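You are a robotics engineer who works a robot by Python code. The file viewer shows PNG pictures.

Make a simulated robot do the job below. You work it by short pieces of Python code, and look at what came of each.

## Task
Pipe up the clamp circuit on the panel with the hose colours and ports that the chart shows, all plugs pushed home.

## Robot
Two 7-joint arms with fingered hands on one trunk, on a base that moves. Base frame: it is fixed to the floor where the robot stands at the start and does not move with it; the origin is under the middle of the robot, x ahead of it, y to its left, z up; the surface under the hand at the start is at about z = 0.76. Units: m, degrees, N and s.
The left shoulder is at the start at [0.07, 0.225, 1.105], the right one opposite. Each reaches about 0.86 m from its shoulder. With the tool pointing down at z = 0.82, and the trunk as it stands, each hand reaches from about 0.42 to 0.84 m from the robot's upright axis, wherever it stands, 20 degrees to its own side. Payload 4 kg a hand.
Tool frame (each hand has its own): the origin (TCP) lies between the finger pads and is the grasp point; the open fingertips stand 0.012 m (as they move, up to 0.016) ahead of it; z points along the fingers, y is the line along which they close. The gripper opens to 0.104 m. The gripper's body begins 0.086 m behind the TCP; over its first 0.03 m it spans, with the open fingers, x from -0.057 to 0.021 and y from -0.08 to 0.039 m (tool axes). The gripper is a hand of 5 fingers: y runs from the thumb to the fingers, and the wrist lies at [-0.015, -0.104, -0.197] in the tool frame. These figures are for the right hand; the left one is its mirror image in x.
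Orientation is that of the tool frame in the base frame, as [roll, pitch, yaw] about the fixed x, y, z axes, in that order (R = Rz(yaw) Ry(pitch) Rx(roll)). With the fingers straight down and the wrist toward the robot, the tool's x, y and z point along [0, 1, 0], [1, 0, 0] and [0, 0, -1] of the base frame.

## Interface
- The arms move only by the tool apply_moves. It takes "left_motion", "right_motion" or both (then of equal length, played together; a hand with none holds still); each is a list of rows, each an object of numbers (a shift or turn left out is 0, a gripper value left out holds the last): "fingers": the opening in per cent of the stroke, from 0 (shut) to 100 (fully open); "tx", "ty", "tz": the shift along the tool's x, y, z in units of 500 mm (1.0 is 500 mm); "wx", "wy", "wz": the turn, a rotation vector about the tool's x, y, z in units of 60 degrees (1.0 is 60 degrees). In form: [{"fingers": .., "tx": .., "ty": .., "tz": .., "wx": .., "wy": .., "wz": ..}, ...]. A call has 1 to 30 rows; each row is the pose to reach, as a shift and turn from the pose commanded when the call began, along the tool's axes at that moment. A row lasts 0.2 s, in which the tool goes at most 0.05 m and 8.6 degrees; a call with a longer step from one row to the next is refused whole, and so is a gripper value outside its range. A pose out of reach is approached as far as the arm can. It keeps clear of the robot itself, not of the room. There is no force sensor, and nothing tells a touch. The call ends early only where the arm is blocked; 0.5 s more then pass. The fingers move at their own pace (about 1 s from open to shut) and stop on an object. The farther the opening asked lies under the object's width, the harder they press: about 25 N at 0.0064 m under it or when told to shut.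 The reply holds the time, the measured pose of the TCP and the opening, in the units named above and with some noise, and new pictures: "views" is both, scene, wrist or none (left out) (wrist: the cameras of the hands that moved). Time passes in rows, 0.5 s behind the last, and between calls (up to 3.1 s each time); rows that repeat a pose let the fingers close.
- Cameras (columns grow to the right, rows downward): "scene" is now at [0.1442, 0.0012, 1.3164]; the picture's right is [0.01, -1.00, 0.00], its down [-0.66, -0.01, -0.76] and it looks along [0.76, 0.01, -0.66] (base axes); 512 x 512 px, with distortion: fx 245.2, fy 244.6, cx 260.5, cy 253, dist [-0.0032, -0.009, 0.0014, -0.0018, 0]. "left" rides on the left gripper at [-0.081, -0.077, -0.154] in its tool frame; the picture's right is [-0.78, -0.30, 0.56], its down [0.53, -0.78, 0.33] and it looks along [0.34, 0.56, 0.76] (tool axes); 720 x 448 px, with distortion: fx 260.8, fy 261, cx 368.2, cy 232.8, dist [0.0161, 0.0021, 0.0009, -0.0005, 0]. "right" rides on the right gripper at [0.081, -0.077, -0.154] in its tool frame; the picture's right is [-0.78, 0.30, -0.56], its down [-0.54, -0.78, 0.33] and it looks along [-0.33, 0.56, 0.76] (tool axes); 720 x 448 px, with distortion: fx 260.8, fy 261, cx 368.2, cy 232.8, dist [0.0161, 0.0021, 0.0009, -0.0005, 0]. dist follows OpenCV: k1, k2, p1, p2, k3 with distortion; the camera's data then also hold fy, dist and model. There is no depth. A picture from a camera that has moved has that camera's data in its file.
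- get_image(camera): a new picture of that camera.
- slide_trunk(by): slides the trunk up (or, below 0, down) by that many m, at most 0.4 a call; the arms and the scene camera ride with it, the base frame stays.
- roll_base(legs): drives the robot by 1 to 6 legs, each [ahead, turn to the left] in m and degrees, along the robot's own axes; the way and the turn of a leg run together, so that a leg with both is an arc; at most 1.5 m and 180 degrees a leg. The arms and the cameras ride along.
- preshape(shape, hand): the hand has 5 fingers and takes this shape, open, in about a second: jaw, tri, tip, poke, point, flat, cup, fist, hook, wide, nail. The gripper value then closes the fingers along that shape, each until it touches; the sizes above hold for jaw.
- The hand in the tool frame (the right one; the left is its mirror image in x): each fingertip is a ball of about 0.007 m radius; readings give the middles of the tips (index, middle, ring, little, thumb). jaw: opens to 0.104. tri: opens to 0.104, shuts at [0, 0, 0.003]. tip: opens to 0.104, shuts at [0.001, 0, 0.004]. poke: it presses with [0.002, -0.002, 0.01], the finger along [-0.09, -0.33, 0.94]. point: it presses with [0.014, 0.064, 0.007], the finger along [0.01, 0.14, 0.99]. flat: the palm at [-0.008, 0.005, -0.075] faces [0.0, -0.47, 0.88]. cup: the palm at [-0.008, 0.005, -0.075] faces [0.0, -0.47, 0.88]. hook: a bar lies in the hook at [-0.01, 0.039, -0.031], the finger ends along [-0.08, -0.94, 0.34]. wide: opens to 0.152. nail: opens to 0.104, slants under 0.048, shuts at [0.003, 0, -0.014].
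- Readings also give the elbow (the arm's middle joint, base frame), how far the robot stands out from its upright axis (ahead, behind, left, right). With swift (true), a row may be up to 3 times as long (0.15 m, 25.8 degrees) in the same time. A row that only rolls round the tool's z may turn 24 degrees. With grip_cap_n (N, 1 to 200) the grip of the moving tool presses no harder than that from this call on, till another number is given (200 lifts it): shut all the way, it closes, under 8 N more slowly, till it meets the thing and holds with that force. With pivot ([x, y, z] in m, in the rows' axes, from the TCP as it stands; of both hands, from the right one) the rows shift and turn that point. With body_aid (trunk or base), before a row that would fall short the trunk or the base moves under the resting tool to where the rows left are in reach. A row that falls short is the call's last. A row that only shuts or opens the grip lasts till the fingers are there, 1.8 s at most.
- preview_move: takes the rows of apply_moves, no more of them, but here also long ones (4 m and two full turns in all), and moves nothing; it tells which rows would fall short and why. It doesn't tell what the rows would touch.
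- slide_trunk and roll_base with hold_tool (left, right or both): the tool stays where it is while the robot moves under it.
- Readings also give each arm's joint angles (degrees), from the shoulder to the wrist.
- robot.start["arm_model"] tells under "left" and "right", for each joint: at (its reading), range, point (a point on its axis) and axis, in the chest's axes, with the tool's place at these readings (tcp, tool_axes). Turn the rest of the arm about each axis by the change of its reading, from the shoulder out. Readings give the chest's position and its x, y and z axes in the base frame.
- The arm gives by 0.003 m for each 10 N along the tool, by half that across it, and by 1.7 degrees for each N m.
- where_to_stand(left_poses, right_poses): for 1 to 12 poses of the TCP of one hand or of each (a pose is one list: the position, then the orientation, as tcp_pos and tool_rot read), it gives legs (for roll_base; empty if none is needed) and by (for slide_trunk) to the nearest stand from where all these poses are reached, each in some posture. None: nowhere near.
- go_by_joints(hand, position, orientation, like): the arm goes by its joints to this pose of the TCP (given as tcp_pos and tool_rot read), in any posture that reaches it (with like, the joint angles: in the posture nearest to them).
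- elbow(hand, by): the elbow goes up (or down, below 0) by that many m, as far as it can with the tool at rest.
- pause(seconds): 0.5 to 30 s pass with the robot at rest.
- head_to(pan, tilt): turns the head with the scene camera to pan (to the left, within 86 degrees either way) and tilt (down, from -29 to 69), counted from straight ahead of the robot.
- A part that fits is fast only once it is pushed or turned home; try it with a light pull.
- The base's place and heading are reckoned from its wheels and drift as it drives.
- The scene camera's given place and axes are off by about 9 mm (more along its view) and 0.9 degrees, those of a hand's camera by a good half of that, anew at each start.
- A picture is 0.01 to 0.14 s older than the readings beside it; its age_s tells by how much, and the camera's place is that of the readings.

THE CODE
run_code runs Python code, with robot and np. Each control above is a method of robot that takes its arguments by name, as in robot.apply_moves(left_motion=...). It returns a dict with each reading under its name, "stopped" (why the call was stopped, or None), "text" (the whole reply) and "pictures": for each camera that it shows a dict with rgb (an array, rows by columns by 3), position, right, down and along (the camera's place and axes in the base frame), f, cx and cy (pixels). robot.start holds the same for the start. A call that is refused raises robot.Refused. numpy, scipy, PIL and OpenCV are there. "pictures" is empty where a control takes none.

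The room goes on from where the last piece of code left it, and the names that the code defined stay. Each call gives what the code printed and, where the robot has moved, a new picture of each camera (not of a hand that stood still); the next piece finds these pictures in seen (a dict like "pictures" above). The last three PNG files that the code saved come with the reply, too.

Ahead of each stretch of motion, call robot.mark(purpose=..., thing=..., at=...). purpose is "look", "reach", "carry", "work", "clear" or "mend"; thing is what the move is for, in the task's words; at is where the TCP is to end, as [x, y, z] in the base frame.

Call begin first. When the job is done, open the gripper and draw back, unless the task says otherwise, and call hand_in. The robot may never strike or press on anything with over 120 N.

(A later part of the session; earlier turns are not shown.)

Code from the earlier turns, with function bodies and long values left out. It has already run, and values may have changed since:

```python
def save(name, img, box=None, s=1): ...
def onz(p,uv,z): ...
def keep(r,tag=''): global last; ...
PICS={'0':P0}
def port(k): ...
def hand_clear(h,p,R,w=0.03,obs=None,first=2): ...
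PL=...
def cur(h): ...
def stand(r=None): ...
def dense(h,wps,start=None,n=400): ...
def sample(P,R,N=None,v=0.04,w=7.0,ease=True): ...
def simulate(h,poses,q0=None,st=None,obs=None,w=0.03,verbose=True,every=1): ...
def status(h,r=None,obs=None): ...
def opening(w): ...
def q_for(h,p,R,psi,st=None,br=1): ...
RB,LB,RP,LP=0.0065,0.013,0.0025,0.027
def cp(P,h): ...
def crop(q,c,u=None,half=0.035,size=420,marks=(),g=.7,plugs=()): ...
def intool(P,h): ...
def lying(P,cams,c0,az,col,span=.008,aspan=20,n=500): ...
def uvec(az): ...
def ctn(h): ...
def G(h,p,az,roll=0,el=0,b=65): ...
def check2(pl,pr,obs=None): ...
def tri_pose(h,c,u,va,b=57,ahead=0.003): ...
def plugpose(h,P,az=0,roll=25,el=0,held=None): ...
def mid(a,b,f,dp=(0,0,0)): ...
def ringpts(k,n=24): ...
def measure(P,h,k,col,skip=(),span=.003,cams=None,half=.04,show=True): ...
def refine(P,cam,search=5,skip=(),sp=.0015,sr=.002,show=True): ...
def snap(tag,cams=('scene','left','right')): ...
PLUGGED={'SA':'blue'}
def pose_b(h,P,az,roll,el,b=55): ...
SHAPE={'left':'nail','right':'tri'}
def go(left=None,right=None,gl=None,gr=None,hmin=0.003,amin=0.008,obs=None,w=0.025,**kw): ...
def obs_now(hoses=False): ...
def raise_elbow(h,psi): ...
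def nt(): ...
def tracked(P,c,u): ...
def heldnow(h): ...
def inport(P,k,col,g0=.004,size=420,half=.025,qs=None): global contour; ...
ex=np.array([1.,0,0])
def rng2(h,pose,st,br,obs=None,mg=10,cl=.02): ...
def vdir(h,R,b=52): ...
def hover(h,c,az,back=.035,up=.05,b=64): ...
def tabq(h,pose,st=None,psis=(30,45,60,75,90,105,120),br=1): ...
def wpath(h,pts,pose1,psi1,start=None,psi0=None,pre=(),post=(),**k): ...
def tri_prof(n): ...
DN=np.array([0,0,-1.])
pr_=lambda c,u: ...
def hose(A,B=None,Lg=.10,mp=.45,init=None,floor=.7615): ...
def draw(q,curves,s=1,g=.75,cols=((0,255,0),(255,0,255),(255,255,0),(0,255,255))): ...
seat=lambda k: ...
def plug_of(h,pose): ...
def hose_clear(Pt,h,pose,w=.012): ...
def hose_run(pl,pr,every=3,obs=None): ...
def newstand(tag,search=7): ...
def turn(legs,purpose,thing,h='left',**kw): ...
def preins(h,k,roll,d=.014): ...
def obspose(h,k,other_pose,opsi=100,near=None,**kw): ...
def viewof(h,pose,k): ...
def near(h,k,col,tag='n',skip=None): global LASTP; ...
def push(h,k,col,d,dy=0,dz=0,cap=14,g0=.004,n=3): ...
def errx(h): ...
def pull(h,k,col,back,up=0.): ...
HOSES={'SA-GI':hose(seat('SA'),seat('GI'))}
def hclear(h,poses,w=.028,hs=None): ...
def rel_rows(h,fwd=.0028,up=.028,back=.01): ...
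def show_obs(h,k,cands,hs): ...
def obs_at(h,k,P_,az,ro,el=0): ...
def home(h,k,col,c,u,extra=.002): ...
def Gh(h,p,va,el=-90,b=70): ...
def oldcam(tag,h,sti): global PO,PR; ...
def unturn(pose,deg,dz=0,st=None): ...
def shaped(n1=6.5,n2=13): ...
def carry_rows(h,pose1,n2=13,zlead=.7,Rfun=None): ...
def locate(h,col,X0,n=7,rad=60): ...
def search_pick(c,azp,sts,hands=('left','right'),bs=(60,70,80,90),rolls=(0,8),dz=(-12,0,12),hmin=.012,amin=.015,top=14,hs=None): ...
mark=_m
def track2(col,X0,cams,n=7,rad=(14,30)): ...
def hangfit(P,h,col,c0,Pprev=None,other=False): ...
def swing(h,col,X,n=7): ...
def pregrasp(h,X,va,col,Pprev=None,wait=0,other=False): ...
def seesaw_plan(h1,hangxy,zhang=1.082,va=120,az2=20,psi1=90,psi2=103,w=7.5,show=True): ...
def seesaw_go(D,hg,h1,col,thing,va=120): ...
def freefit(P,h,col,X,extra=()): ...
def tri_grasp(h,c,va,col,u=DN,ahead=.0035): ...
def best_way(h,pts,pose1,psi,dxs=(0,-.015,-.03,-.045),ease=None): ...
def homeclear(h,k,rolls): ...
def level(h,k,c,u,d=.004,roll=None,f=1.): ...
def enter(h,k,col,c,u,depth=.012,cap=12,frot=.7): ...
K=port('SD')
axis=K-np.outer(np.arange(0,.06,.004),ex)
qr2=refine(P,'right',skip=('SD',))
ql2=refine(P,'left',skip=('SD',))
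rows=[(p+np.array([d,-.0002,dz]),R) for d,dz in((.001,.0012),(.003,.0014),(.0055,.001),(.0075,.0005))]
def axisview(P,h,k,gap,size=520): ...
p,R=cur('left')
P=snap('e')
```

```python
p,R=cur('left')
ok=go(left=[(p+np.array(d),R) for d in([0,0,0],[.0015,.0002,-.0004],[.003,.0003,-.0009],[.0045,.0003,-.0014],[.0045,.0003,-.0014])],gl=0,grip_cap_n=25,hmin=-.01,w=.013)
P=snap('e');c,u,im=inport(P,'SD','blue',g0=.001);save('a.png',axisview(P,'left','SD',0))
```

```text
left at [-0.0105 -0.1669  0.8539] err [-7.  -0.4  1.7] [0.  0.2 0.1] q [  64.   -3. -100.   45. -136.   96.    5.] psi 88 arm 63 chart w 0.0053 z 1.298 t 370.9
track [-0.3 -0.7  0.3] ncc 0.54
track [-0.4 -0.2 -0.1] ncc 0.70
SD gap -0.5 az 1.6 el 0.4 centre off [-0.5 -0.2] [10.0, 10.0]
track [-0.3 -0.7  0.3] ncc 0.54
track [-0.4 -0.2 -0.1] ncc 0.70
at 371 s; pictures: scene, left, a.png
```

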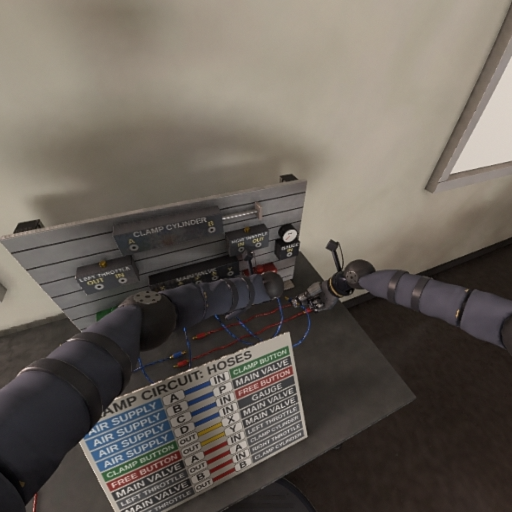

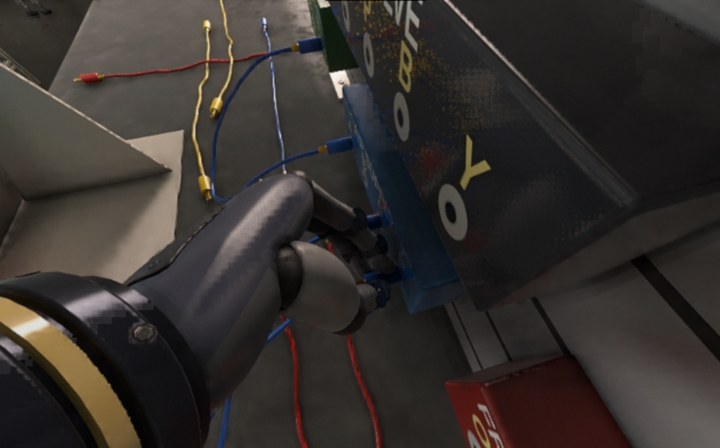

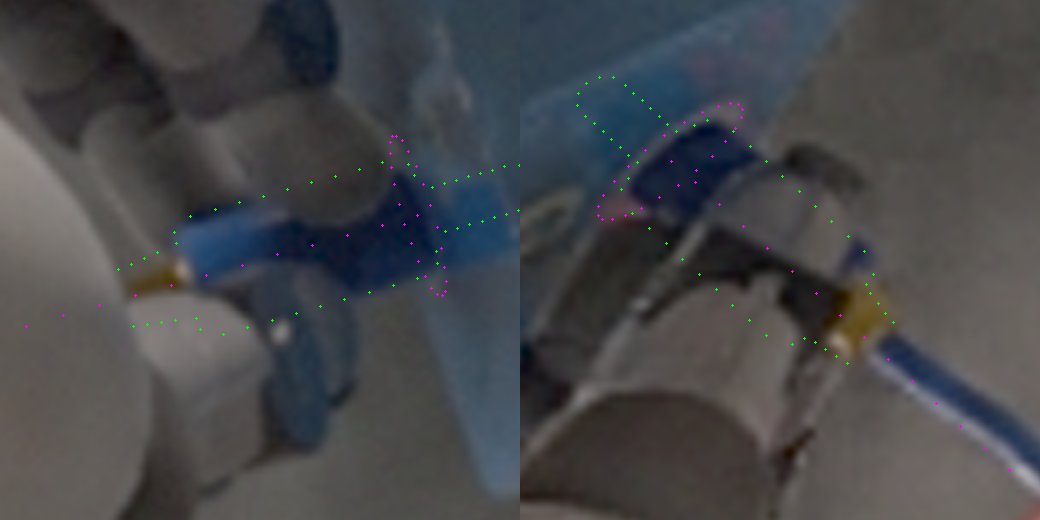

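```python
c,u=pull('left','SD','blue',.0112,.0012)
save('a.png',axisview(PICS['e'],'left','SD',0))
tr=preins('right','GA',25);Hn=hose(seat('SD'),plug_of('right',tr))
show_obs('left','GA',[([-.115,.175,.0],29,48,0),([-.115,.175,-.02],29,48,0),([-.115,.19,.0],30,55,0),([-.11,.16,-.01],30,50,5)],[Hn]+list(HOSES.values()))
homeclear('right','GA',(15,25));tabq('right',tr,psis=(90,105))
```

```text
left at [-0.0217 -0.1668  0.8551] err [3.3 1.5 0.9] [-0.1 -0.3 -0.1] q [  64.   -2. -100.   47. -136.   97.    6.] psi 88 arm 65 chart w 0.0054 z 1.299 t 371.8
track [-0.6 -0.9 -0.4] ncc 0.54
track [-0.3  0.3  0.2] ncc 0.56
SD gap -0.5 az -0.1 el 0.9 centre off [-0.  -0.3] [8.0, 10.0]
track [-0.6 -0.9 -0.4] ncc 0.54
track [-0.4  0.3  0.2] ncc 0.55
[-0.115, 0.175, 0.0] 29 48 0 d 0.32 elev 33 graze 18 [573. 329.] hand 58 hose 101 [  87.   26. -115.  108. -134.   61.   31.] 56..128(e108)
[-0.115, 0.175, -0.02] 29 48 0 d 0.31 elev 30 graze 19 [597. 342.] hand 52 hose 81 [  85.   25. -116.  106. -136.   59.   32.] 56..128(e106)
[-0.115, 0.19, 0.0] 30 55 0 d 0.34 elev 29 graze 15 [567. 327.] hand 62 hose 100 [  87.   32. -116.  111. -137.   52.   32.] 56..124(e111)
[-0.11, 0.16, -0.01] 30 50 5 d 0.31 elev 31 graze 20 [557. 314.] hand 52 hose 90 [  85.   24. -116.  106. -143.   58.   35.] 68..128(e106)
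15 [(0, 3, 'ga'), (1, 9, 'ga'), (2, 9, 'ga'), (6, 15, 'ga')] camera [(72, 'cyl'), (63, 'cyl')]
25 [(0, 3, 'ga'), (1, 9, 'ga'), (2, 9, 'ga'), (6, 15, 'ga')] camera [(93, 'panel'), (83, 'panel')]
  psi 90 [  73.   31.  -91.   86. -140.   64.  -24.] arm 147 Ez 1.213
  psi 105 [  85.   30. -110.   86. -133.   56.  -15.] arm 151 Ez 1.266
at 372 s; pictures: scene, a.png
```

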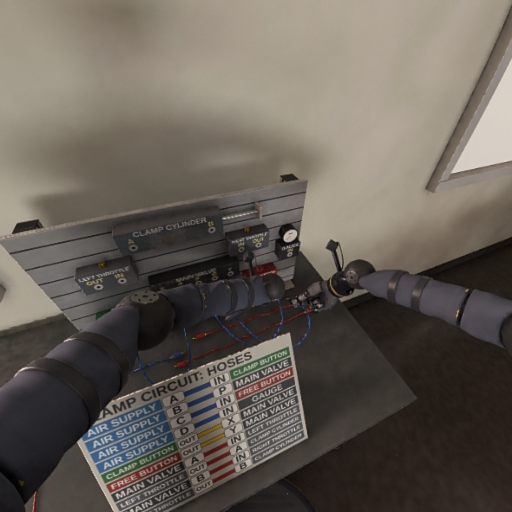

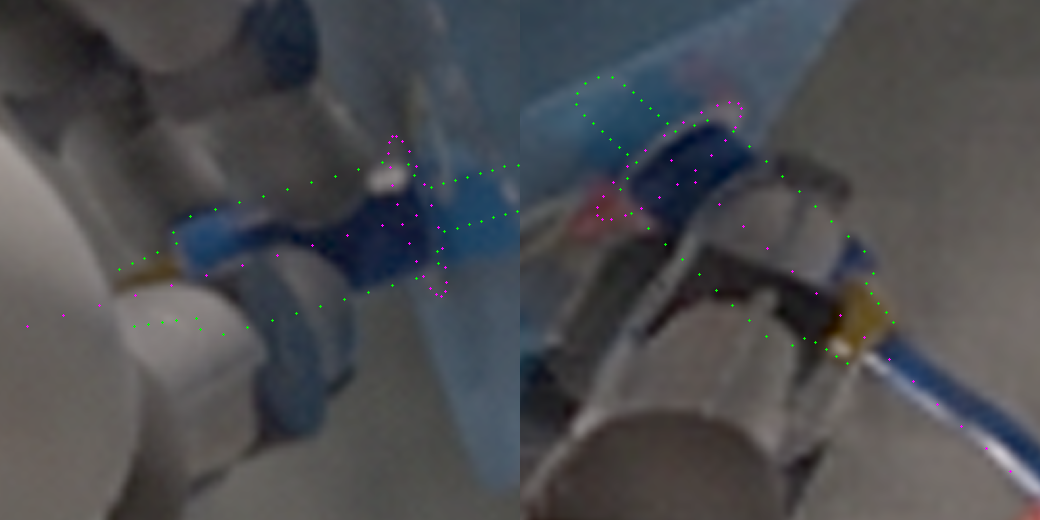

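```python
PLUGGED['SD']='blue'
def switch(h,k2,col,roll2,obs_off,az,ro,el=0,fwd=.0035,wopen=.026,thing='',via=(-.01,0,.003),up=.028,back=.014):
    """h lets go of its plug and goes to watch k2; the other hand brings its plug before k2"""
    o='left' if h=='right' else 'right';t2=preins(o,k2,roll2);ob=obs_at(h,k2,obs_off,az,ro,el);n0,w1=rel_rows(h,fwd,up,back)
    d1=dense(h,[w1,ob],start=n0);d2=dense(o,[mid(cur(o),t2,.7,via),t2]);n=max(len(sample(*d1,v=.03)),len(sample(*d2,v=.03)))
    D={h:[n0]*3+sample(*d1,N=n,v=.03),o:sample(*d2,N=n+3,v=.03)};print(n,'hose',hclear(h,D[h]),hclear(o,D[o],.013));check2(D['left'],D['right'])
    mark('carry',thing,t2[0])
    ok=go(left=D['left'],right=D['right'],**{'g'+h[0]:opening(wopen),'g'+o[0]:0},hmin=-.002,grip_cap_n=6,w=.02)
    if ok:
        P=snap('m1');c,u,im,qs=measure(P,o,k2,col);save('a.png',im);return c,u
c,u=switch('left','GA','blue',25,[-.115,.175,-.005],29,48,wopen=.022,thing='blue hose plug to gauge IN')
```

```text
11 hose [9, 9, 9, 15, 25, 39, 54, 69, 83, 96, 106, 114, 115, 115] [46, 51, 57, 62, 66, 71, 76, 81, 86, 91, 96, 101, 105, 107]
left n 14 min mg 14 arm 65 hand 7 minq6 70 end q [  73.   29.  -98.  108. -139.   70.   20.]
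right n 14 min mg 26 arm 148 hand 39 minq6 42 end q [  76.   31.  -96.   86. -138.   62.  -22.]
sep 72
left at [-0.115  -0.216   0.9675] err [-0.4  1.9 -0.6] [0.2 0.2 0.1] q [  66.   30.  -90.  108. -142.   74.   14.] psi 80 arm 95 chart w 0.0232 z 1.298 t 375.0
right at [-0.0484 -0.3912  0.9768] err [-0.6  2.2 -0.5] [-0.1 -0.2  0.1] q [  77.   31.  -97.   86. -138.   62.  -21.] psi 93 arm 146 chart w 0.0072 z 1.298 t 375.0
right FO GA shift [ 0.2 -0.6 -0.2] [-0.03  0.01  0.01] res 0.03
left RI RO MB Y SB FO GA shift [-0.1  0.7 -0.9] [ 0.02 -0.11 -0.05] res 0.32
tip-port mm [-15.1   3.2   2.8] az 4.3 el 2.2 vs held [-1.1  3.2  2.8] [56.0, 39.0]
at 375 s; pictures: scene, right, left, a.png
```

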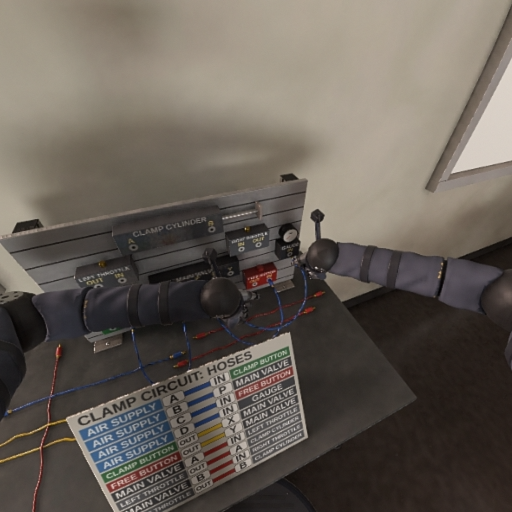

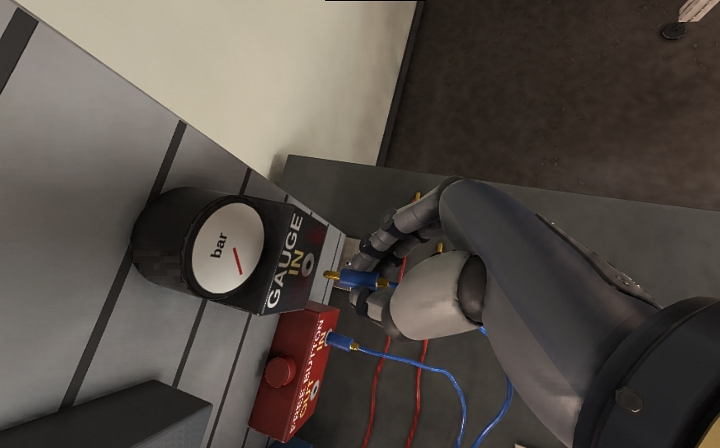

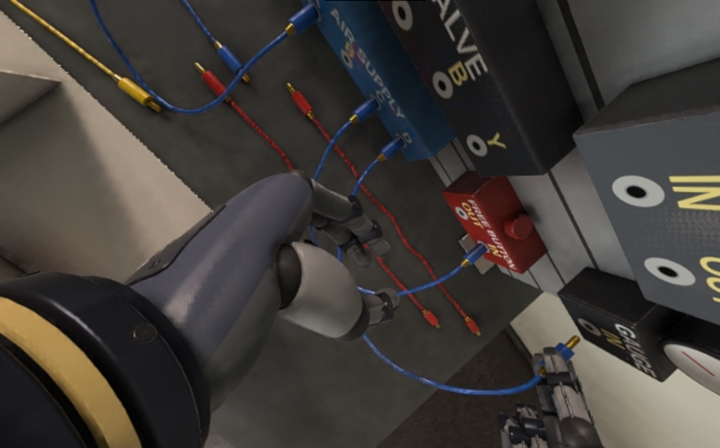

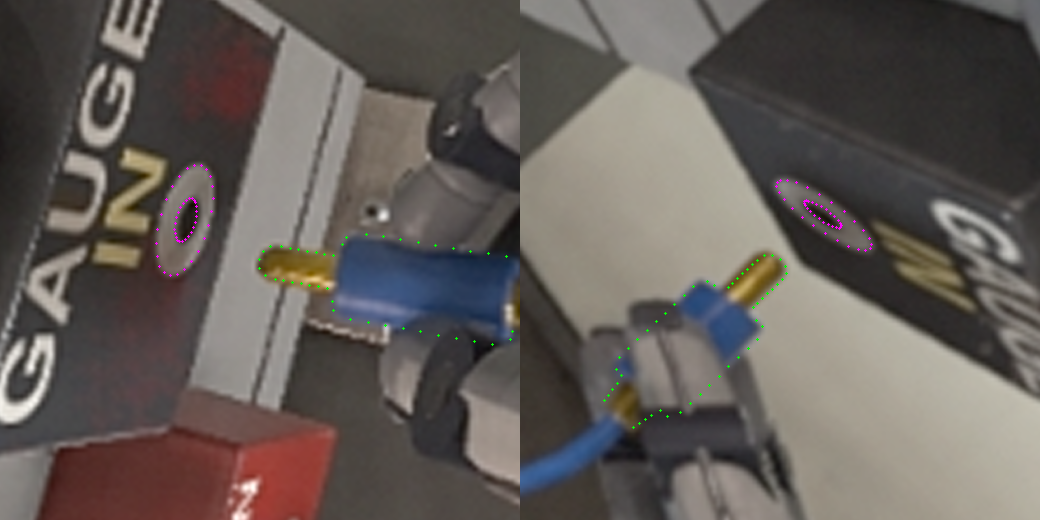

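```python
mark('work','push blue plug home in gauge IN',plugpose('right',port('GA')-[LB,0,0],0,25)[0])
ok=level('right','GA',c,u,d=.005)
c,u=near('right','GA','blue',skip=())
```

```text
right at [-0.0383 -0.3918  0.9752] err [-0.1  2.3  0.6] [ 0.  -0.1 -0.2] q [  77.   27.  -97.   82. -135.   66.  -20.] psi 92 arm 149 chart w 0.0072 z 1.298 t 375.9
right FO GA shift [ 0.6 -0.3 -0.9] [-0.04 -0.02 -0.02] res 0.04
left RI RO MB Y SB FO GA shift [-0.   0.8 -1. ] [ 0.05 -0.08 -0.04] res 0.37
tip-port mm [-4.1 -0.5 -1.9] az -0.7 el -2.4 vs held [ 0.9 -0.5 -1.9] [51.0, 28.0]
at 376 s; pictures: scene, right, a.png
```

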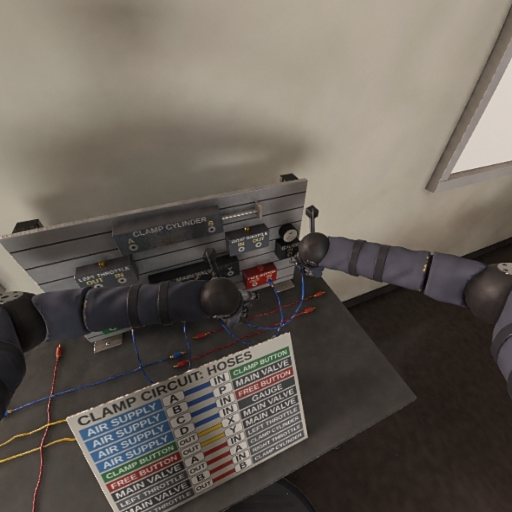

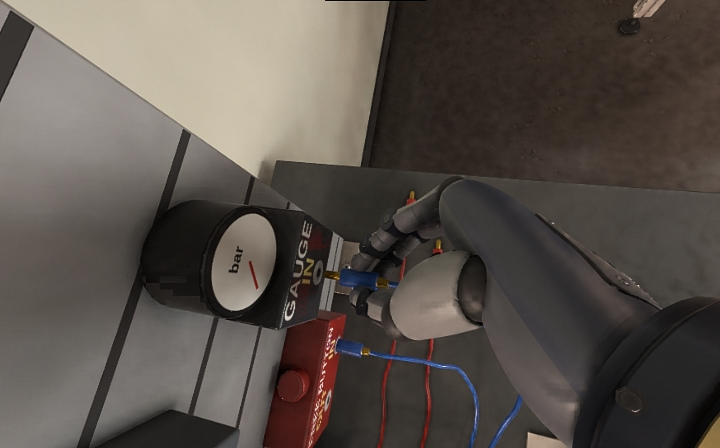

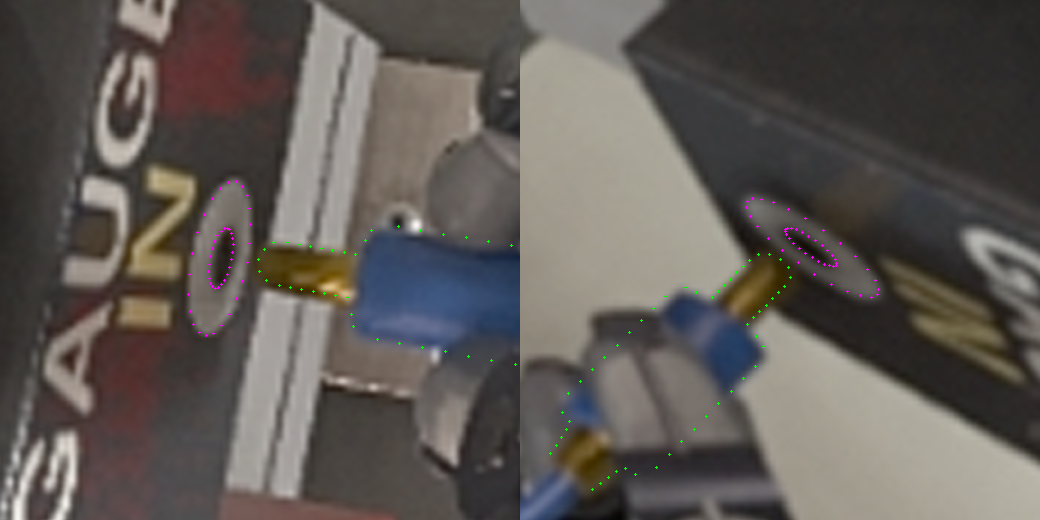

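```python
c0,u0=heldnow('right');c=c*.6+c0*.4;u=u*.55+u0*.45;u/=np.linalg.norm(u)
c,u=enter('right','GA','blue',c,u,depth=.012)
save('a.png',axisview(PICS['e'],'right','GA',max(0,-c[0]-LB)))
```

```text
right at [-0.022  -0.3914  0.9747] err [-2.9  0.9  0. ] [ 0.1 -0.  -0.3] q [  77.   26.  -96.   78. -135.   64.  -21.] psi 92 arm 152 chart w 0.0067 z 1.298 t 377.4
track [-0.1 -0.7  0.4] ncc 0.97
track [-0.8 -0.2 -0.2] ncc 0.98
GA gap 5.8 az 2.4 el 1.2 centre off [-1.  -0.4] [32.0, 22.0]
track [-0.1 -0.7  0.4] ncc 0.97
track [-0.8 -0.2 -0.2] ncc 0.98
at 378 s; pictures: scene, right, a.png
```

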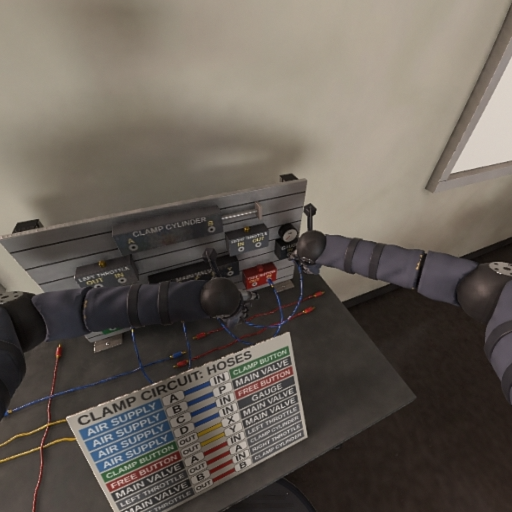

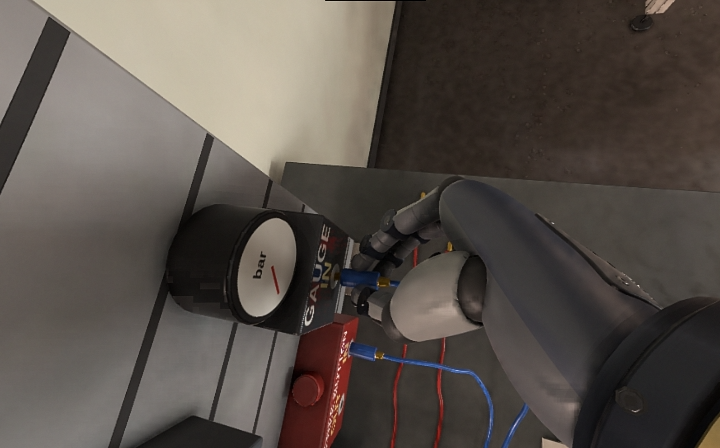

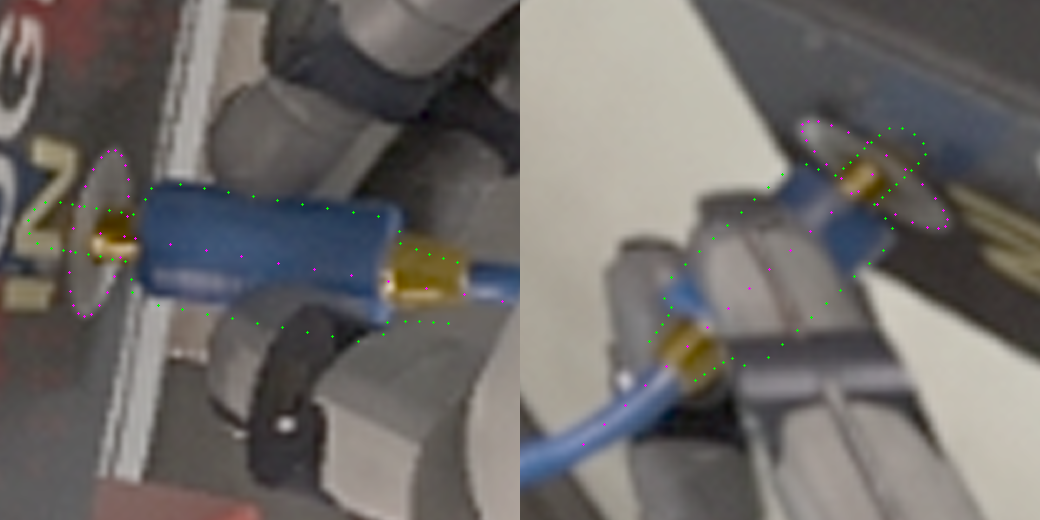

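```python
def home(h,k,col,c,u,extra=.0042,cap=20,off=None):
    K=port(k);gap=K[0]-c[0]-LB;p,R=cur(h);v=vdir(h,R,52);v[0]=0;off=np.r_[0,np.clip((K-c)[1:],-.0015,.0015)] if off is None else np.r_[0,off]
    rows=[(p+off*g+(gap+extra)*f*ex-v*.001*max(0,(f-.4)/.6),R) for g,f in((.7,.1),(1,.35),(1,.6),(1,.82),(1,1))]
    ok=go(**{h:rows,'g'+h[0]:0},grip_cap_n=cap,hmin=-.012,w=.013)
    P=snap('e');c,u,im=inport(P,k,col,g0=.001);save('a.png',axisview(P,h,k,0));return c,u
c,u=home('right','GA','blue',c,u,off=[.0012,.0002])
```

```text
right at [-0.0119 -0.3898  0.974 ] err [-5.9 -0.3  1.2] [-0.   0.  -0.1] q [  77.   24.  -96.   76. -134.   64.  -22.] psi 92 arm 151 cyl w 0.0068 z 1.298 t 378.7
track [-0.2 -1.  -0.1] ncc 0.95
track [-0.7 -0.2  0.1] ncc 0.97
GA gap -0.2 az 1.7 el 1.6 centre off [-0.4 -0.5] [18.0, 12.0]
track [-0.2 -1.  -0.1] ncc 0.95
track [-0.7 -0.2  0.1] ncc 0.97
at 379 s; pictures: scene, right, a.png
```

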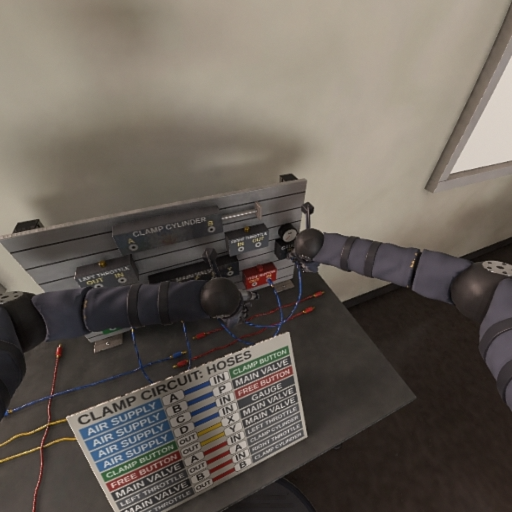

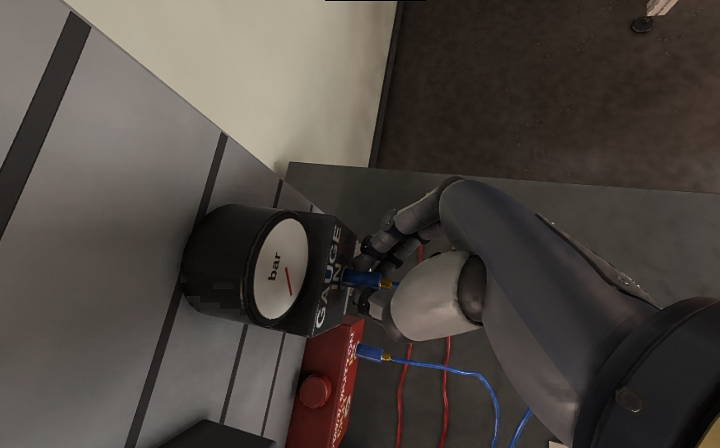

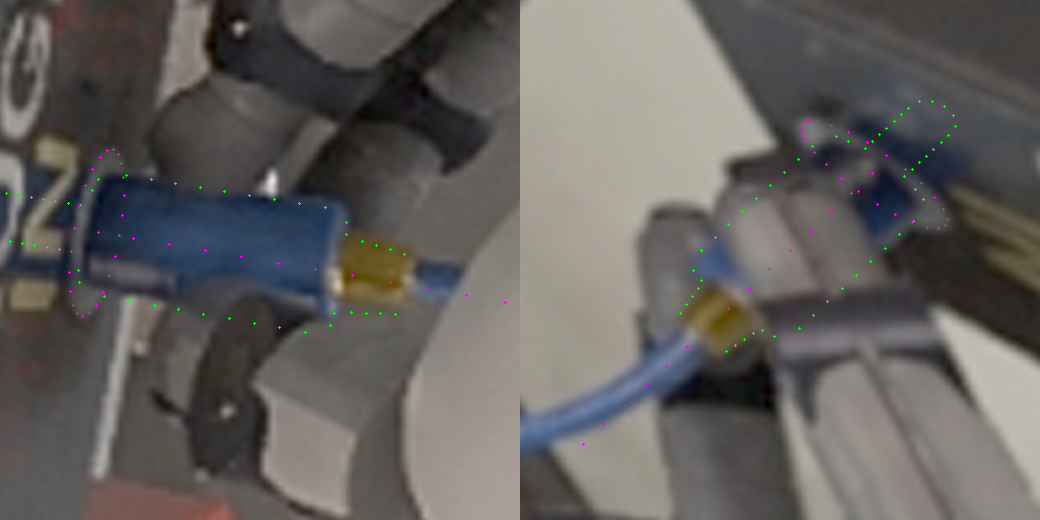

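```python
c,u=pull('right','GA','blue',.0108,.002)
save('a.png',axisview(PICS['e'],'right','GA',0))
```

```text
right at [-0.0227 -0.3906  0.9758] err [ 2.8  1.7 -0.5] [ 0.1 -0.3  0.1] q [  77.   25.  -96.   78. -135.   64.  -21.] psi 92 arm 153 chart w 0.0062 z 1.297 t 379.8
track [ 0.2 -0.4  0.7] ncc 0.94
track [ 0.3 -0.3  0.8] ncc 0.96
GA gap -0.5 az -0.5 el -1.8 centre off [0.2 0.5] [19.0, 15.0]
track [ 0.2 -0.4  0.7] ncc 0.94
track [ 0.3 -0.3  0.8] ncc 0.96
at 380 s; pictures: scene, a.png
```

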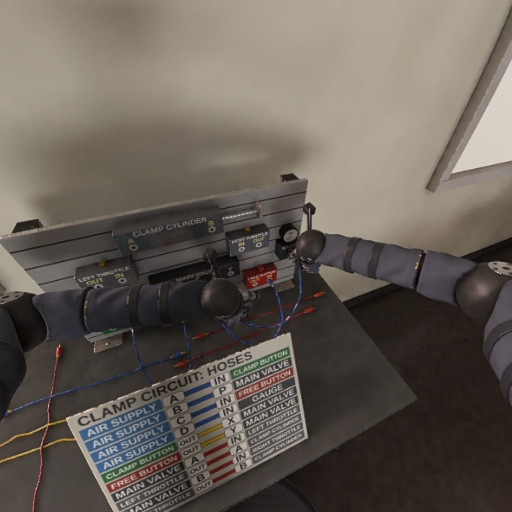

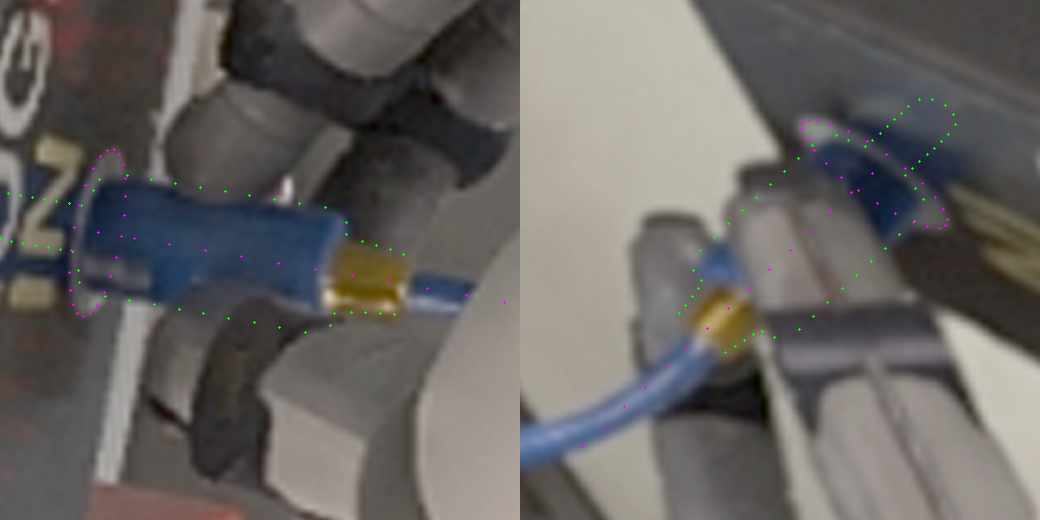

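```python
PLUGGED['GA']='blue';HOSES['SD-GA']=hose(seat('SD'),seat('GA'))
st=stand();SHAPE['left']='nail'
for b in(66,72):
    g=G('left',[-.169,.213,.7652],-90,0,0,b);print(b,hand_clear('left',*g,.025,nt()));tabq('left',g,psis=(60,80,100))
g=G('left',[-.169,.213,.79],-90,0,0,68)
way=[G('left',P_,az_,ro,0,68) for P_,az_,ro in[([-.15,.26,.88],-80,12),([-.12,.29,.99],-60,40),([-.10,.29,1.09],-40,68),([-.09,.27,1.18],-25,85),([-.09,.27,1.27],-25,85),([-.11,.12,1.40],-22,85),([-.125,-.02,1.49],-18,85)]]
pl=sample(*dense('left',way,start=g),w=8);simulate('left',pl,q0=q_for('left',*g,80),obs=obs_now(),every=2);
SHAPE['left']='tri'
for P_ in([-.185,0,1.08],[-.185,.06,1.08]): print([rng2('right',tri_pose('right',P_,DN,-va),st,1) for va in(120,135,150)])
```

```text
66 (np.float64(0.03430103116916827), 'chart', np.int64(22))
  psi 60 [ -34.   22.   18.   99. -126.   33. -178.] arm 94 Ez 1.035
  psi 80 [ -38.   37.    7.   99. -133.   21. -156.] arm 100 Ez 1.077
  psi 100 [ -38.   52.   -7.   99. -168.   12. -107.] arm 104 Ez 1.121
72 (np.float64(0.03266833318241715), 'chart', np.int64(22))
  psi 60 [ -35.   24.   16.  102. -141.   34. -167.] arm 79 Ez 1.038
  psi 80 [ -38.   38.    4.  102. -153.   25. -139.] arm 85 Ez 1.080
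  psi 100 [ -37.   53.  -10.  102. -179.   20.  -98.] arm 89 Ez 1.125
0 [-0.167  0.217  0.787] q [ -42.   39.   11.  107. -140.   28. -146.] psi 80 mg 24 arm 101 hand 22 chart step 3
2 [-0.157  0.248  0.845] q [ -48.   47.   22.  114. -132.   39. -136.] psi 84 mg 18 arm 126 hand 52 chart step 8
4 [-0.143  0.269  0.907] q [ -51.   55.   34.  115. -117.   55. -127.] psi 84 mg 15 arm 169 hand 127 panel step 8
6 [-0.132  0.281  0.956] q [ -52.   62.   43.  110. -101.   67. -120.] psi 84 mg 14 arm 219 hand 124 panel step 7
8 [-0.121  0.282  1.004] q [ -54.   68.   49.  104.  -87.   77. -113.] psi 84 mg 12 arm 208 hand 91 panel step 8
10 [-0.112  0.28   1.05 ] q [ -56.   72.   55.   97.  -74.   83. -106.] psi 84 mg 10 arm 207 hand 95 panel step 7
12 [-0.103  0.274  1.104] q [-53.  73.  58.  93. -64.  90. -95.] psi 80 mg 13 arm 217 hand 123 panel step 6
14 [-0.093  0.256  1.17 ] q [-47.  71.  61.  94. -56.  93. -78.] psi 72 mg 19 arm 233 hand 120 panel step 9
16 [-0.093  0.256  1.248] q [-43.  74.  69.  92. -53. 100. -68.] psi 64 mg 15 arm 253 hand 121 panel step 5
18 [-0.097  0.228  1.318] q [-43.  80.  77.  94. -49. 102. -57.] psi 60 mg 13 arm 258 hand 136 panel step 6
20 [-0.105  0.164  1.362] q [-34.  86.  72. 100. -47.  96. -45.] psi 60 mg 19 arm 269 hand 168 panel step 9
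22 [-0.113  0.098  1.404] q [ 61.  71.  -6. 104. -58. 103. -22.] psi 40 mg 12 arm 236 hand 203 panel step 26
24 [-0.12   0.034  1.448] q [ 82.  60. -20. 103. -63. 104.  -9.] psi 36 mg 11 arm 233 hand 239 wall step 9
26 [-0.125 -0.023  1.482] q [ 92.  50. -27. 101. -69. 104.   0.] psi 36 mg 11 arm 205 hand 248 wall step 5
27 [-0.126 -0.035  1.489] q [ 94.  48. -27. 100. -71. 104.   2.] psi 36 mg 11 arm 202 hand 250 wall step 2
['8..140(e89)', '4..140(e101)', '4..140(e111)']
['20..144(e85)', '12..144(e98)', '12..144(e107)']
at 380 s; pictures: none, as the robot has not moved
```

```python
TURN=23
wR=unturn(tri_pose('right',[-.215,.07,1.09],DN,-120),TURN);wL=unturn(pose_b('left',[-.13,.235,1.07],-45,25,0,58),TURN)
n0,w1=rel_rows('right',fwd=.003)
dr=wpath('right',[[-.11,-.385,1.07],[-.18,-.26,1.11]],wR,95,start=n0,pre=[w1]);dl=wpath('left',[[-.12,-.14,1.04]],wL,85)
n=max(len(sample(*dl,w=8)),len(sample(*dr,w=8)));pl,pr=sample(*dl,N=n+3,w=8),[n0]*3+sample(*dr,N=n,w=8);check2(pl,pr);print(wL[0],wR[0],hclear('left',pl),hclear('right',pr))
mark('clear','blue plug in gauge IN',wR[0])
ok=go(left=pl,right=pr,gl=opening(.03),gr=[opening(.028)]*8+[opening(.04)],hmin=-.001,grip_cap_n=6)
if ok:
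    turn([[0,TURN]],'reach','yellow hose plug on the bench')
    P=newstand('st5');status('left');status('right')
```

```text
left n 25 min mg 23 arm 97 hand 15 minq6 72 end q [  49.   72.  -51.  124. -117.   72.  -69.]
right n 25 min mg 29 arm 153 hand 13 minq6 27 end q [ 83.  35. -97. 115. -53.  27.  58.]
sep 128
[-0.0695  0.0218  1.07  ] [-0.2147 -0.0987  1.095 ] [98, 105, 114, 123, 133, 142, 151, 159, 167, 173, 177, 181, 185, 189, 194, 195, 195, 195, 196, 196, 194, 192, 189, 185, 184] [11, 11, 11, 12, 22, 32, 48, 64, 79, 94, 107, 122, 138, 156, 173, 190, 205, 221, 237, 245, 244, 246, 250, 253, 256]
left at [-0.0695  0.0218  1.07  ] err [-0.2  1.3 -0.5] [-0.1 -0.   0.1] q [  82.   75.  -89.  124. -115.   61.  -64.] psi 92 arm 161 cyl w 0.0310 z 1.301 t 385.2
right at [-0.2147 -0.0987  1.095 ] err [ 0.1  2.1 -0.2] [-0.3  0.1  0.1] q [ 63.  33. -75. 114. -75.  43.  71.] psi 72 arm 155 chart w 0.0397 z 1.301 t 385.2
None [0.088, 0.0795, -15.0] 0.031 0.0397 387.3
st5 scene 7; st5 left 7; st5 right 1; ba med 0.21 out 2/690 Z0 0.8476 stand [ 0.6968 -0.06  ] -14.87 tips [ 1.7 -0.  -2.2  0.2 -1.9 -0.2  0.7  0.9]
  scene [-1.5 -0.6 -0.2] [-0.71  0.28 -0.88]
  left [-6.2  4.1  2.1] [-0.72  0.11 -0.49]
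  right [0.1 0.6 5.4] [-0.3   0.14  0.39]
stand [-0.625 -0.02  -0.272  1.301]
left at [-0.1302  0.2354  1.0692] err [0. 0. 0.] [-0. -0.  0.] q [  82.   75.  -89.  124. -115.   61.  -64.] psi 92 arm 237 chart w 0.0310 z 1.301 t 387.3
right at [-0.2162  0.0689  1.0957] err [0. 0. 0.] [ 0. -0. -0.] q [ 63.  34. -74. 114. -75.  43.  71.] psi 72 arm 129 chart w 0.0397 z 1.301 t 387.3
at 387 s; pictures: scene, right, left
```

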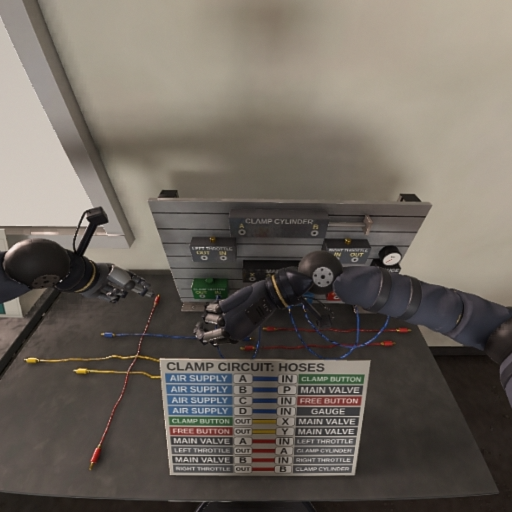

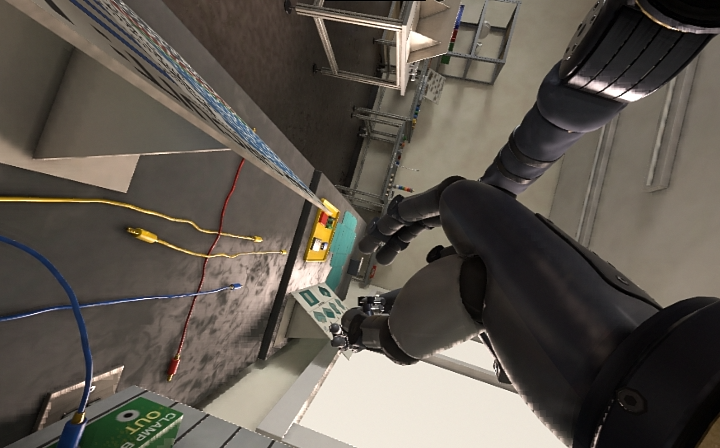

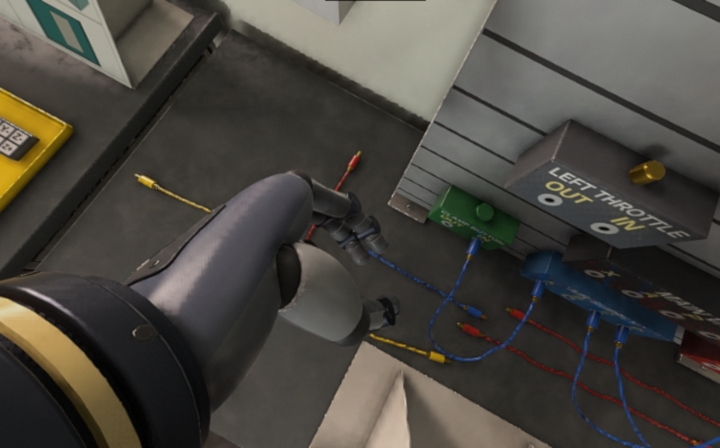

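```python
c,az,im=lying(P,['right'],PL['Y1r'],-90,'yellow')
hv=hover('left',c,az,b=68,up=.055)
pl=sample(*wpath('left',[[-.145,.245,.95]],hv,85),w=8);o=simulate('left',pl,obs=obs_now(),every=4)
mark('reach','yellow hose plug on the bench',hv[0])
ok=go(left=pl,gl=[opening(w) for w in np.linspace(.03,.09,len(pl))])
if ok:
    keep(robot.preshape(shape='nail',hand='left'));SHAPE['left']='nail'
    P=snap('y1a');c,az,im=lying(P,['left'],c,az,'yellow');save('a.png',im)
```

```text
plug [-0.1728  0.2163  0.766 ] az -105.0 [93.0]
0 [-0.131  0.236  1.059] q [  78.   75.  -87.  123. -114.   60.  -68.] psi 92 mg 50 arm 232 hand 124 chart step 4
4 [-0.145  0.245  0.952] q [  76.   73. -103.  110. -108.   34. -107.] psi 104 mg 44 arm 189 hand 114 chart step 10
8 [-0.16   0.247  0.835] q [  69.   64. -118.   96. -113.    5. -133.] psi 120 mg 29 arm 161 hand 59 table step 8
10 [-0.165  0.247  0.806] q [  61.   62. -113.   93. -155.    2. -102.] psi 120 mg 9 arm 159 hand 32 table step 25
left at [-0.1645  0.247   0.8056] err [0.6 0.4 0.9] [-0.1  0.1  0. ] q [  56.   64. -105.   93. -113.    4. -147.] psi 116 arm 160 chart w 0.0912 z 1.300 t 389.9
plug [-0.1736  0.2151  0.766 ] az -105.2 [93.0]
at 391 s; pictures: scene, left, a.png
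```

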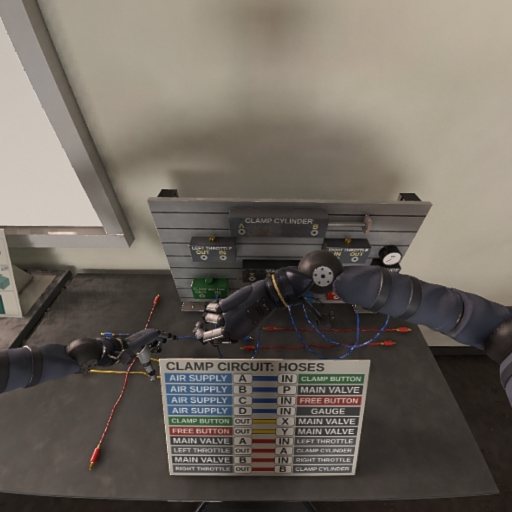

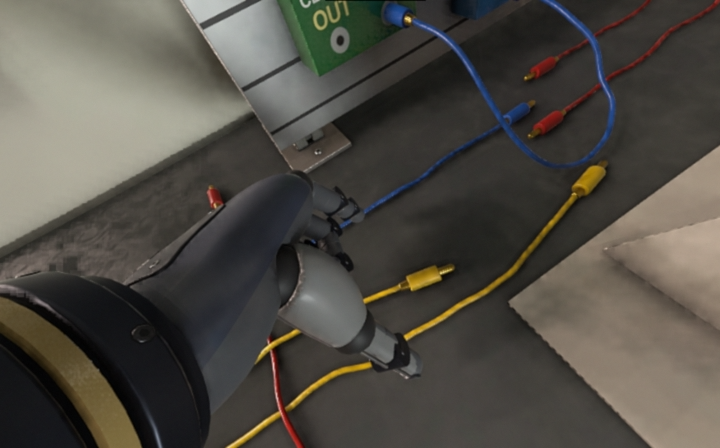

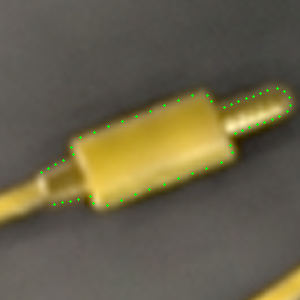

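```python
q=cp(P,'left');Y2=np.array([onz(q,uv,.762) for uv in((470,299),(440,318),(410,334))]);print(Y2.round(4),[(round(float((x-c)[:2]@uvec(az-90)[:2]),4),round(float((x-c)[:2]@uvec(az)[:2]),4)) for x in Y2])
for a_,b in((-98,72),(-100,76),(-105,78)):
    g=G('left',[c[0],c[1],.7652],a_,0,0,b);print(a_,b,hand_clear('left',*g,.025,nt()));tabq('left',g,psis=(75,90,105))
```

```text
[[-0.2078  0.1962  0.762 ]
 [-0.2059  0.2242  0.762 ]
 [-0.2022  0.2503  0.762 ]] [(0.028, 0.0272), (0.0335, -0.0004), (0.0368, -0.0266)]
-98 72 (np.float64(0.02730039726421305), 'chart', np.int64(22))
  psi 75 [   8.   48.  -45.   91. -141.   25. -146.] arm 103 Ez 1.073
  psi 90 [  18.   53.  -62.   91. -150.   20. -128.] arm 105 Ez 1.102
  psi 105 [  37.   56.  -88.   91. -174.   17.  -92.] arm 106 Ez 1.139
-100 76 (np.float64(0.024392032534607165), 'chart', np.int64(22))
  psi 75 [   9.   48.  -47.   93. -147.   28. -144.] arm 96 Ez 1.075
  psi 90 [  20.   53.  -64.   93. -155.   23. -126.] arm 97 Ez 1.104
  psi 105 [  39.   56.  -91.   93. -173.   20.  -95.] arm 98 Ez 1.142
-105 78 (np.float64(0.022412584609411666), 'chart', np.int64(22))
  psi 75 [  10.   48.  -47.   92. -142.   28. -153.] arm 98 Ez 1.076
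  psi 90 [  21.   53.  -64.   92. -149.   23. -136.] arm 99 Ez 1.105
  psi 105 [  40.   56.  -91.   92. -167.   19. -105.] arm 100 Ez 1.144
at 391 s; pictures: none, as the robot has not moved
```

```python
def pick(h,c,az,b=70,roll=0,thing='hose plug',z=.7658,w=.023,cap=6,purpose='reach'):
    g=G(h,[c[0],c[1],z],az,roll,0,b);mark(purpose,thing,g[0])
    pre=(g[0]+[0,0,.022],g[1]);rows=sample(*dense(h,[pre]),v=.02,w=5,N=5,ease=False)
    n=len(rows);rows+=[(g[0]+[0,0,d],g[1]) for d in(.013,.006,.002,0)]
    gs=[opening(.028)]*(n-1)+[opening(w)]*5
    ok=go(**{h:rows+[g]*5,'g'+h[0]:gs+[0]*5},grip_cap_n=cap,obs=nt())
    print('width',last[h+'_grip_width'],last[h+'_fingertips'][0],last[h+'_fingertips'][4])
    if not(ok and .005<last[h+'_grip_width']<.0155): print('CHECK GRIP');return False
    mark('carry' if purpose=='reach' else purpose,thing,g[0]+[0,0,.024])
    ok=go(**{h:[(g[0]+[0,0,d],g[1]) for d in(.002,.005,.010,.017,.024)],'g'+h[0]:0},obs=nt());print('width',last[h+'_grip_width'])
    return ok and last[h+'_grip_width']>.005
mark('reach','yellow hose plug on the bench',G('left',[c[0],c[1],.7658],-102,0,0,72)[0])
raise_elbow('left',82)
ok=pick('left',c,-102,b=72,thing='yellow hose plug')
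def lift_rows(h,way,top,b,slow=(.013,.025,.037,.049,.062,.08),n=13):
    W=[G(h,P_,az_,ro,0,b) for P_,az_,ro in way];up=W[-1]
    rows=sample(*dense(h,W),v=.035,w=8.2,ease=False)+[(up[0]+[0,0,d],up[1]) for d in slow]
    a=rows[-1];b_=G(h,top[0],top[1],top[2],0,b);f=tri_prof(n);fz=np.interp(np.arange(1,n+1),[0,1,n-4,n-2,n],[0,.1,.88,.98,1])
    return rows,[(np.r_[a[0][:2]*(1-x)+b_[0][:2]*x,a[0][2]*(1-z)+b_[0][2]*z],mid(a,b_,x)[1]) for x,z in zip(f,fz)]
r1,r2=lift_rows('left',[([-.16,.25,.88],-90,10),([-.135,.28,.98],-65,38),([-.115,.28,1.08],-38,66),([-.105,.27,1.17],-15,85)],([-.115,.16,1.495],-5,85),72)
print(len(r1),len(r2));o=simulate('left',r1+r2,obs=obs_now(),every=3)
P=snap('y1b');save('a.png',crop(intool(P,'left'),ctn('left'),size=360))
```

```text
elbow by -0.092
left at [-0.1645  0.247   0.8056] err [1.2 0.6 0.4] [-0.2  0.1  0.1] q [  19.   60.  -55.   93. -104.   22. -173.] psi 91 arm 159 chart w 0.0925 z 1.301 t 392.6
left at [-0.1741  0.2129  0.751 ] err [1.4 0.9 1.7] [ 0.1 -0.4  0. ] q [  12.   50.  -50.   90. -134.   23. -152.] psi 80 arm 111 chart w 0.0078 z 1.301 t 396.5
width 0.0078 [-0.0036, 0.0105, -0.0134] [-0.0025, -0.013, -0.0155]
left at [-0.1741  0.2129  0.775 ] err [ 0.8  0.5 -0.2] [ 0.1 -0.3 -0. ] q [  11.   52.  -48.   95. -135.   26. -150.] psi 80 arm 111 chart w 0.0062 z 1.301 t 397.9
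width 0.0062
22 13
0 [-0.17   0.226  0.807] q [  12.   55.  -46.  100. -134.   33. -144.] psi 80 mg 28 arm 117 hand 19 chart step 7
3 [-0.157  0.258  0.896] q [  24.   63.  -44.  106. -122.   55. -130.] psi 80 mg 42 arm 154 hand 101 chart step 7
6 [-0.144  0.274  0.958] q [  38.   61.  -46.   99. -106.   76. -119.] psi 76 mg 39 arm 213 hand 123 chart step 9
9 [-0.131  0.272  1.022] q [  51.   62.  -52.   91.  -87.   85. -106.] psi 76 mg 30 arm 201 hand 83 panel step 6
12 [-0.119  0.266  1.091] q [ 58.  64. -54.  86. -70.  89. -90.] psi 76 mg 26 arm 218 hand 113 panel step 6
15 [-0.107  0.255  1.169] q [ 58.  70. -51.  90. -56.  81. -71.] psi 76 mg 34 arm 258 hand 137 panel step 7
18 [-0.107  0.255  1.206] q [ 67.  70. -56.  90. -53.  83. -69.] psi 76 mg 32 arm 269 hand 137 panel step 3
21 [-0.107  0.255  1.249] q [ 79.  71. -64.  89. -50.  85. -66.] psi 76 mg 30 arm 286 hand 137 panel step 5
24 [-0.107  0.244  1.321] q [ 80.  65. -51.  87. -53.  94. -54.] psi 64 mg 21 arm 288 hand 155 panel step 4
27 [-0.11   0.209  1.393] q [ 84.  57. -41.  87. -59.  99. -39.] psi 52 mg 16 arm 298 hand 197 panel step 6
30 [-0.113  0.166  1.464] q [ 99.  51. -48.  85. -58.  98. -27.] psi 52 mg 17 arm 317 hand 226 sill step 5
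33 [-0.114  0.146  1.491] q [103.  48. -49.  83. -59.  98. -23.] psi 52 mg 17 arm 318 hand 240 sill step 1
34 [-0.114  0.145  1.494] q [104.  48. -49.  83. -59.  98. -22.] psi 52 mg 17 arm 318 hand 241 sill step 0
at 398 s; pictures: scene, left, a.png
```

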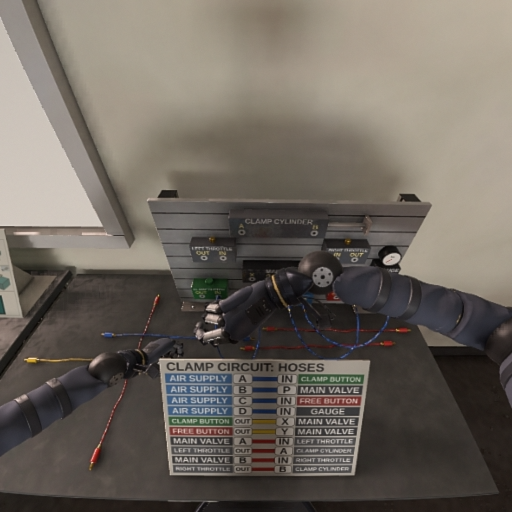

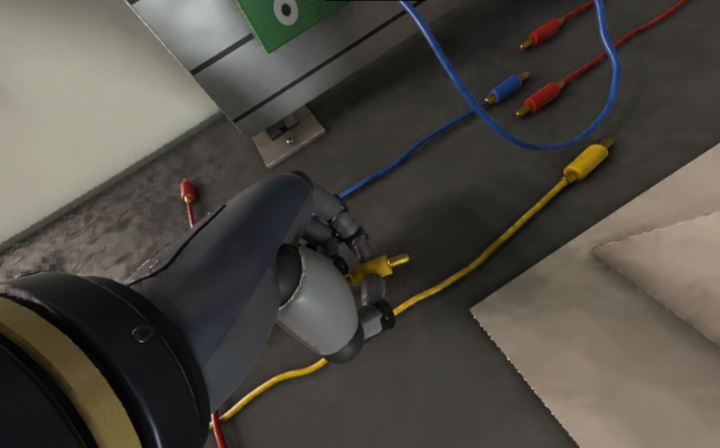

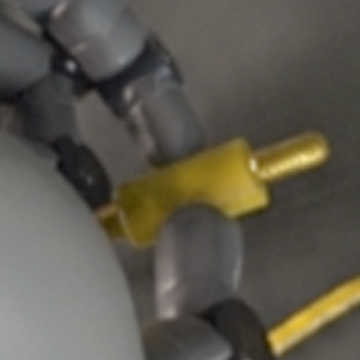

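```python
mark('carry','yellow hose',r2[-1][0])
ok=go(left=r1,gl=0)
Pq=snap('y1c');save('a.png',np.hstack([crop(intool(x,'left'),ctn('left'),size=360) for x in(Pq,)]))
```

```text
left at [-0.1067  0.2552  1.2487] err [-0.5  1.8  1.4] [ 0.1 -0.2  0.3] q [ 52.  58. -21.  89. -67. 101. -57.] psi 51 arm 280 panel w 0.0060 z 1.301 t 402.8
at 403 s; pictures: scene, left, a.png
```

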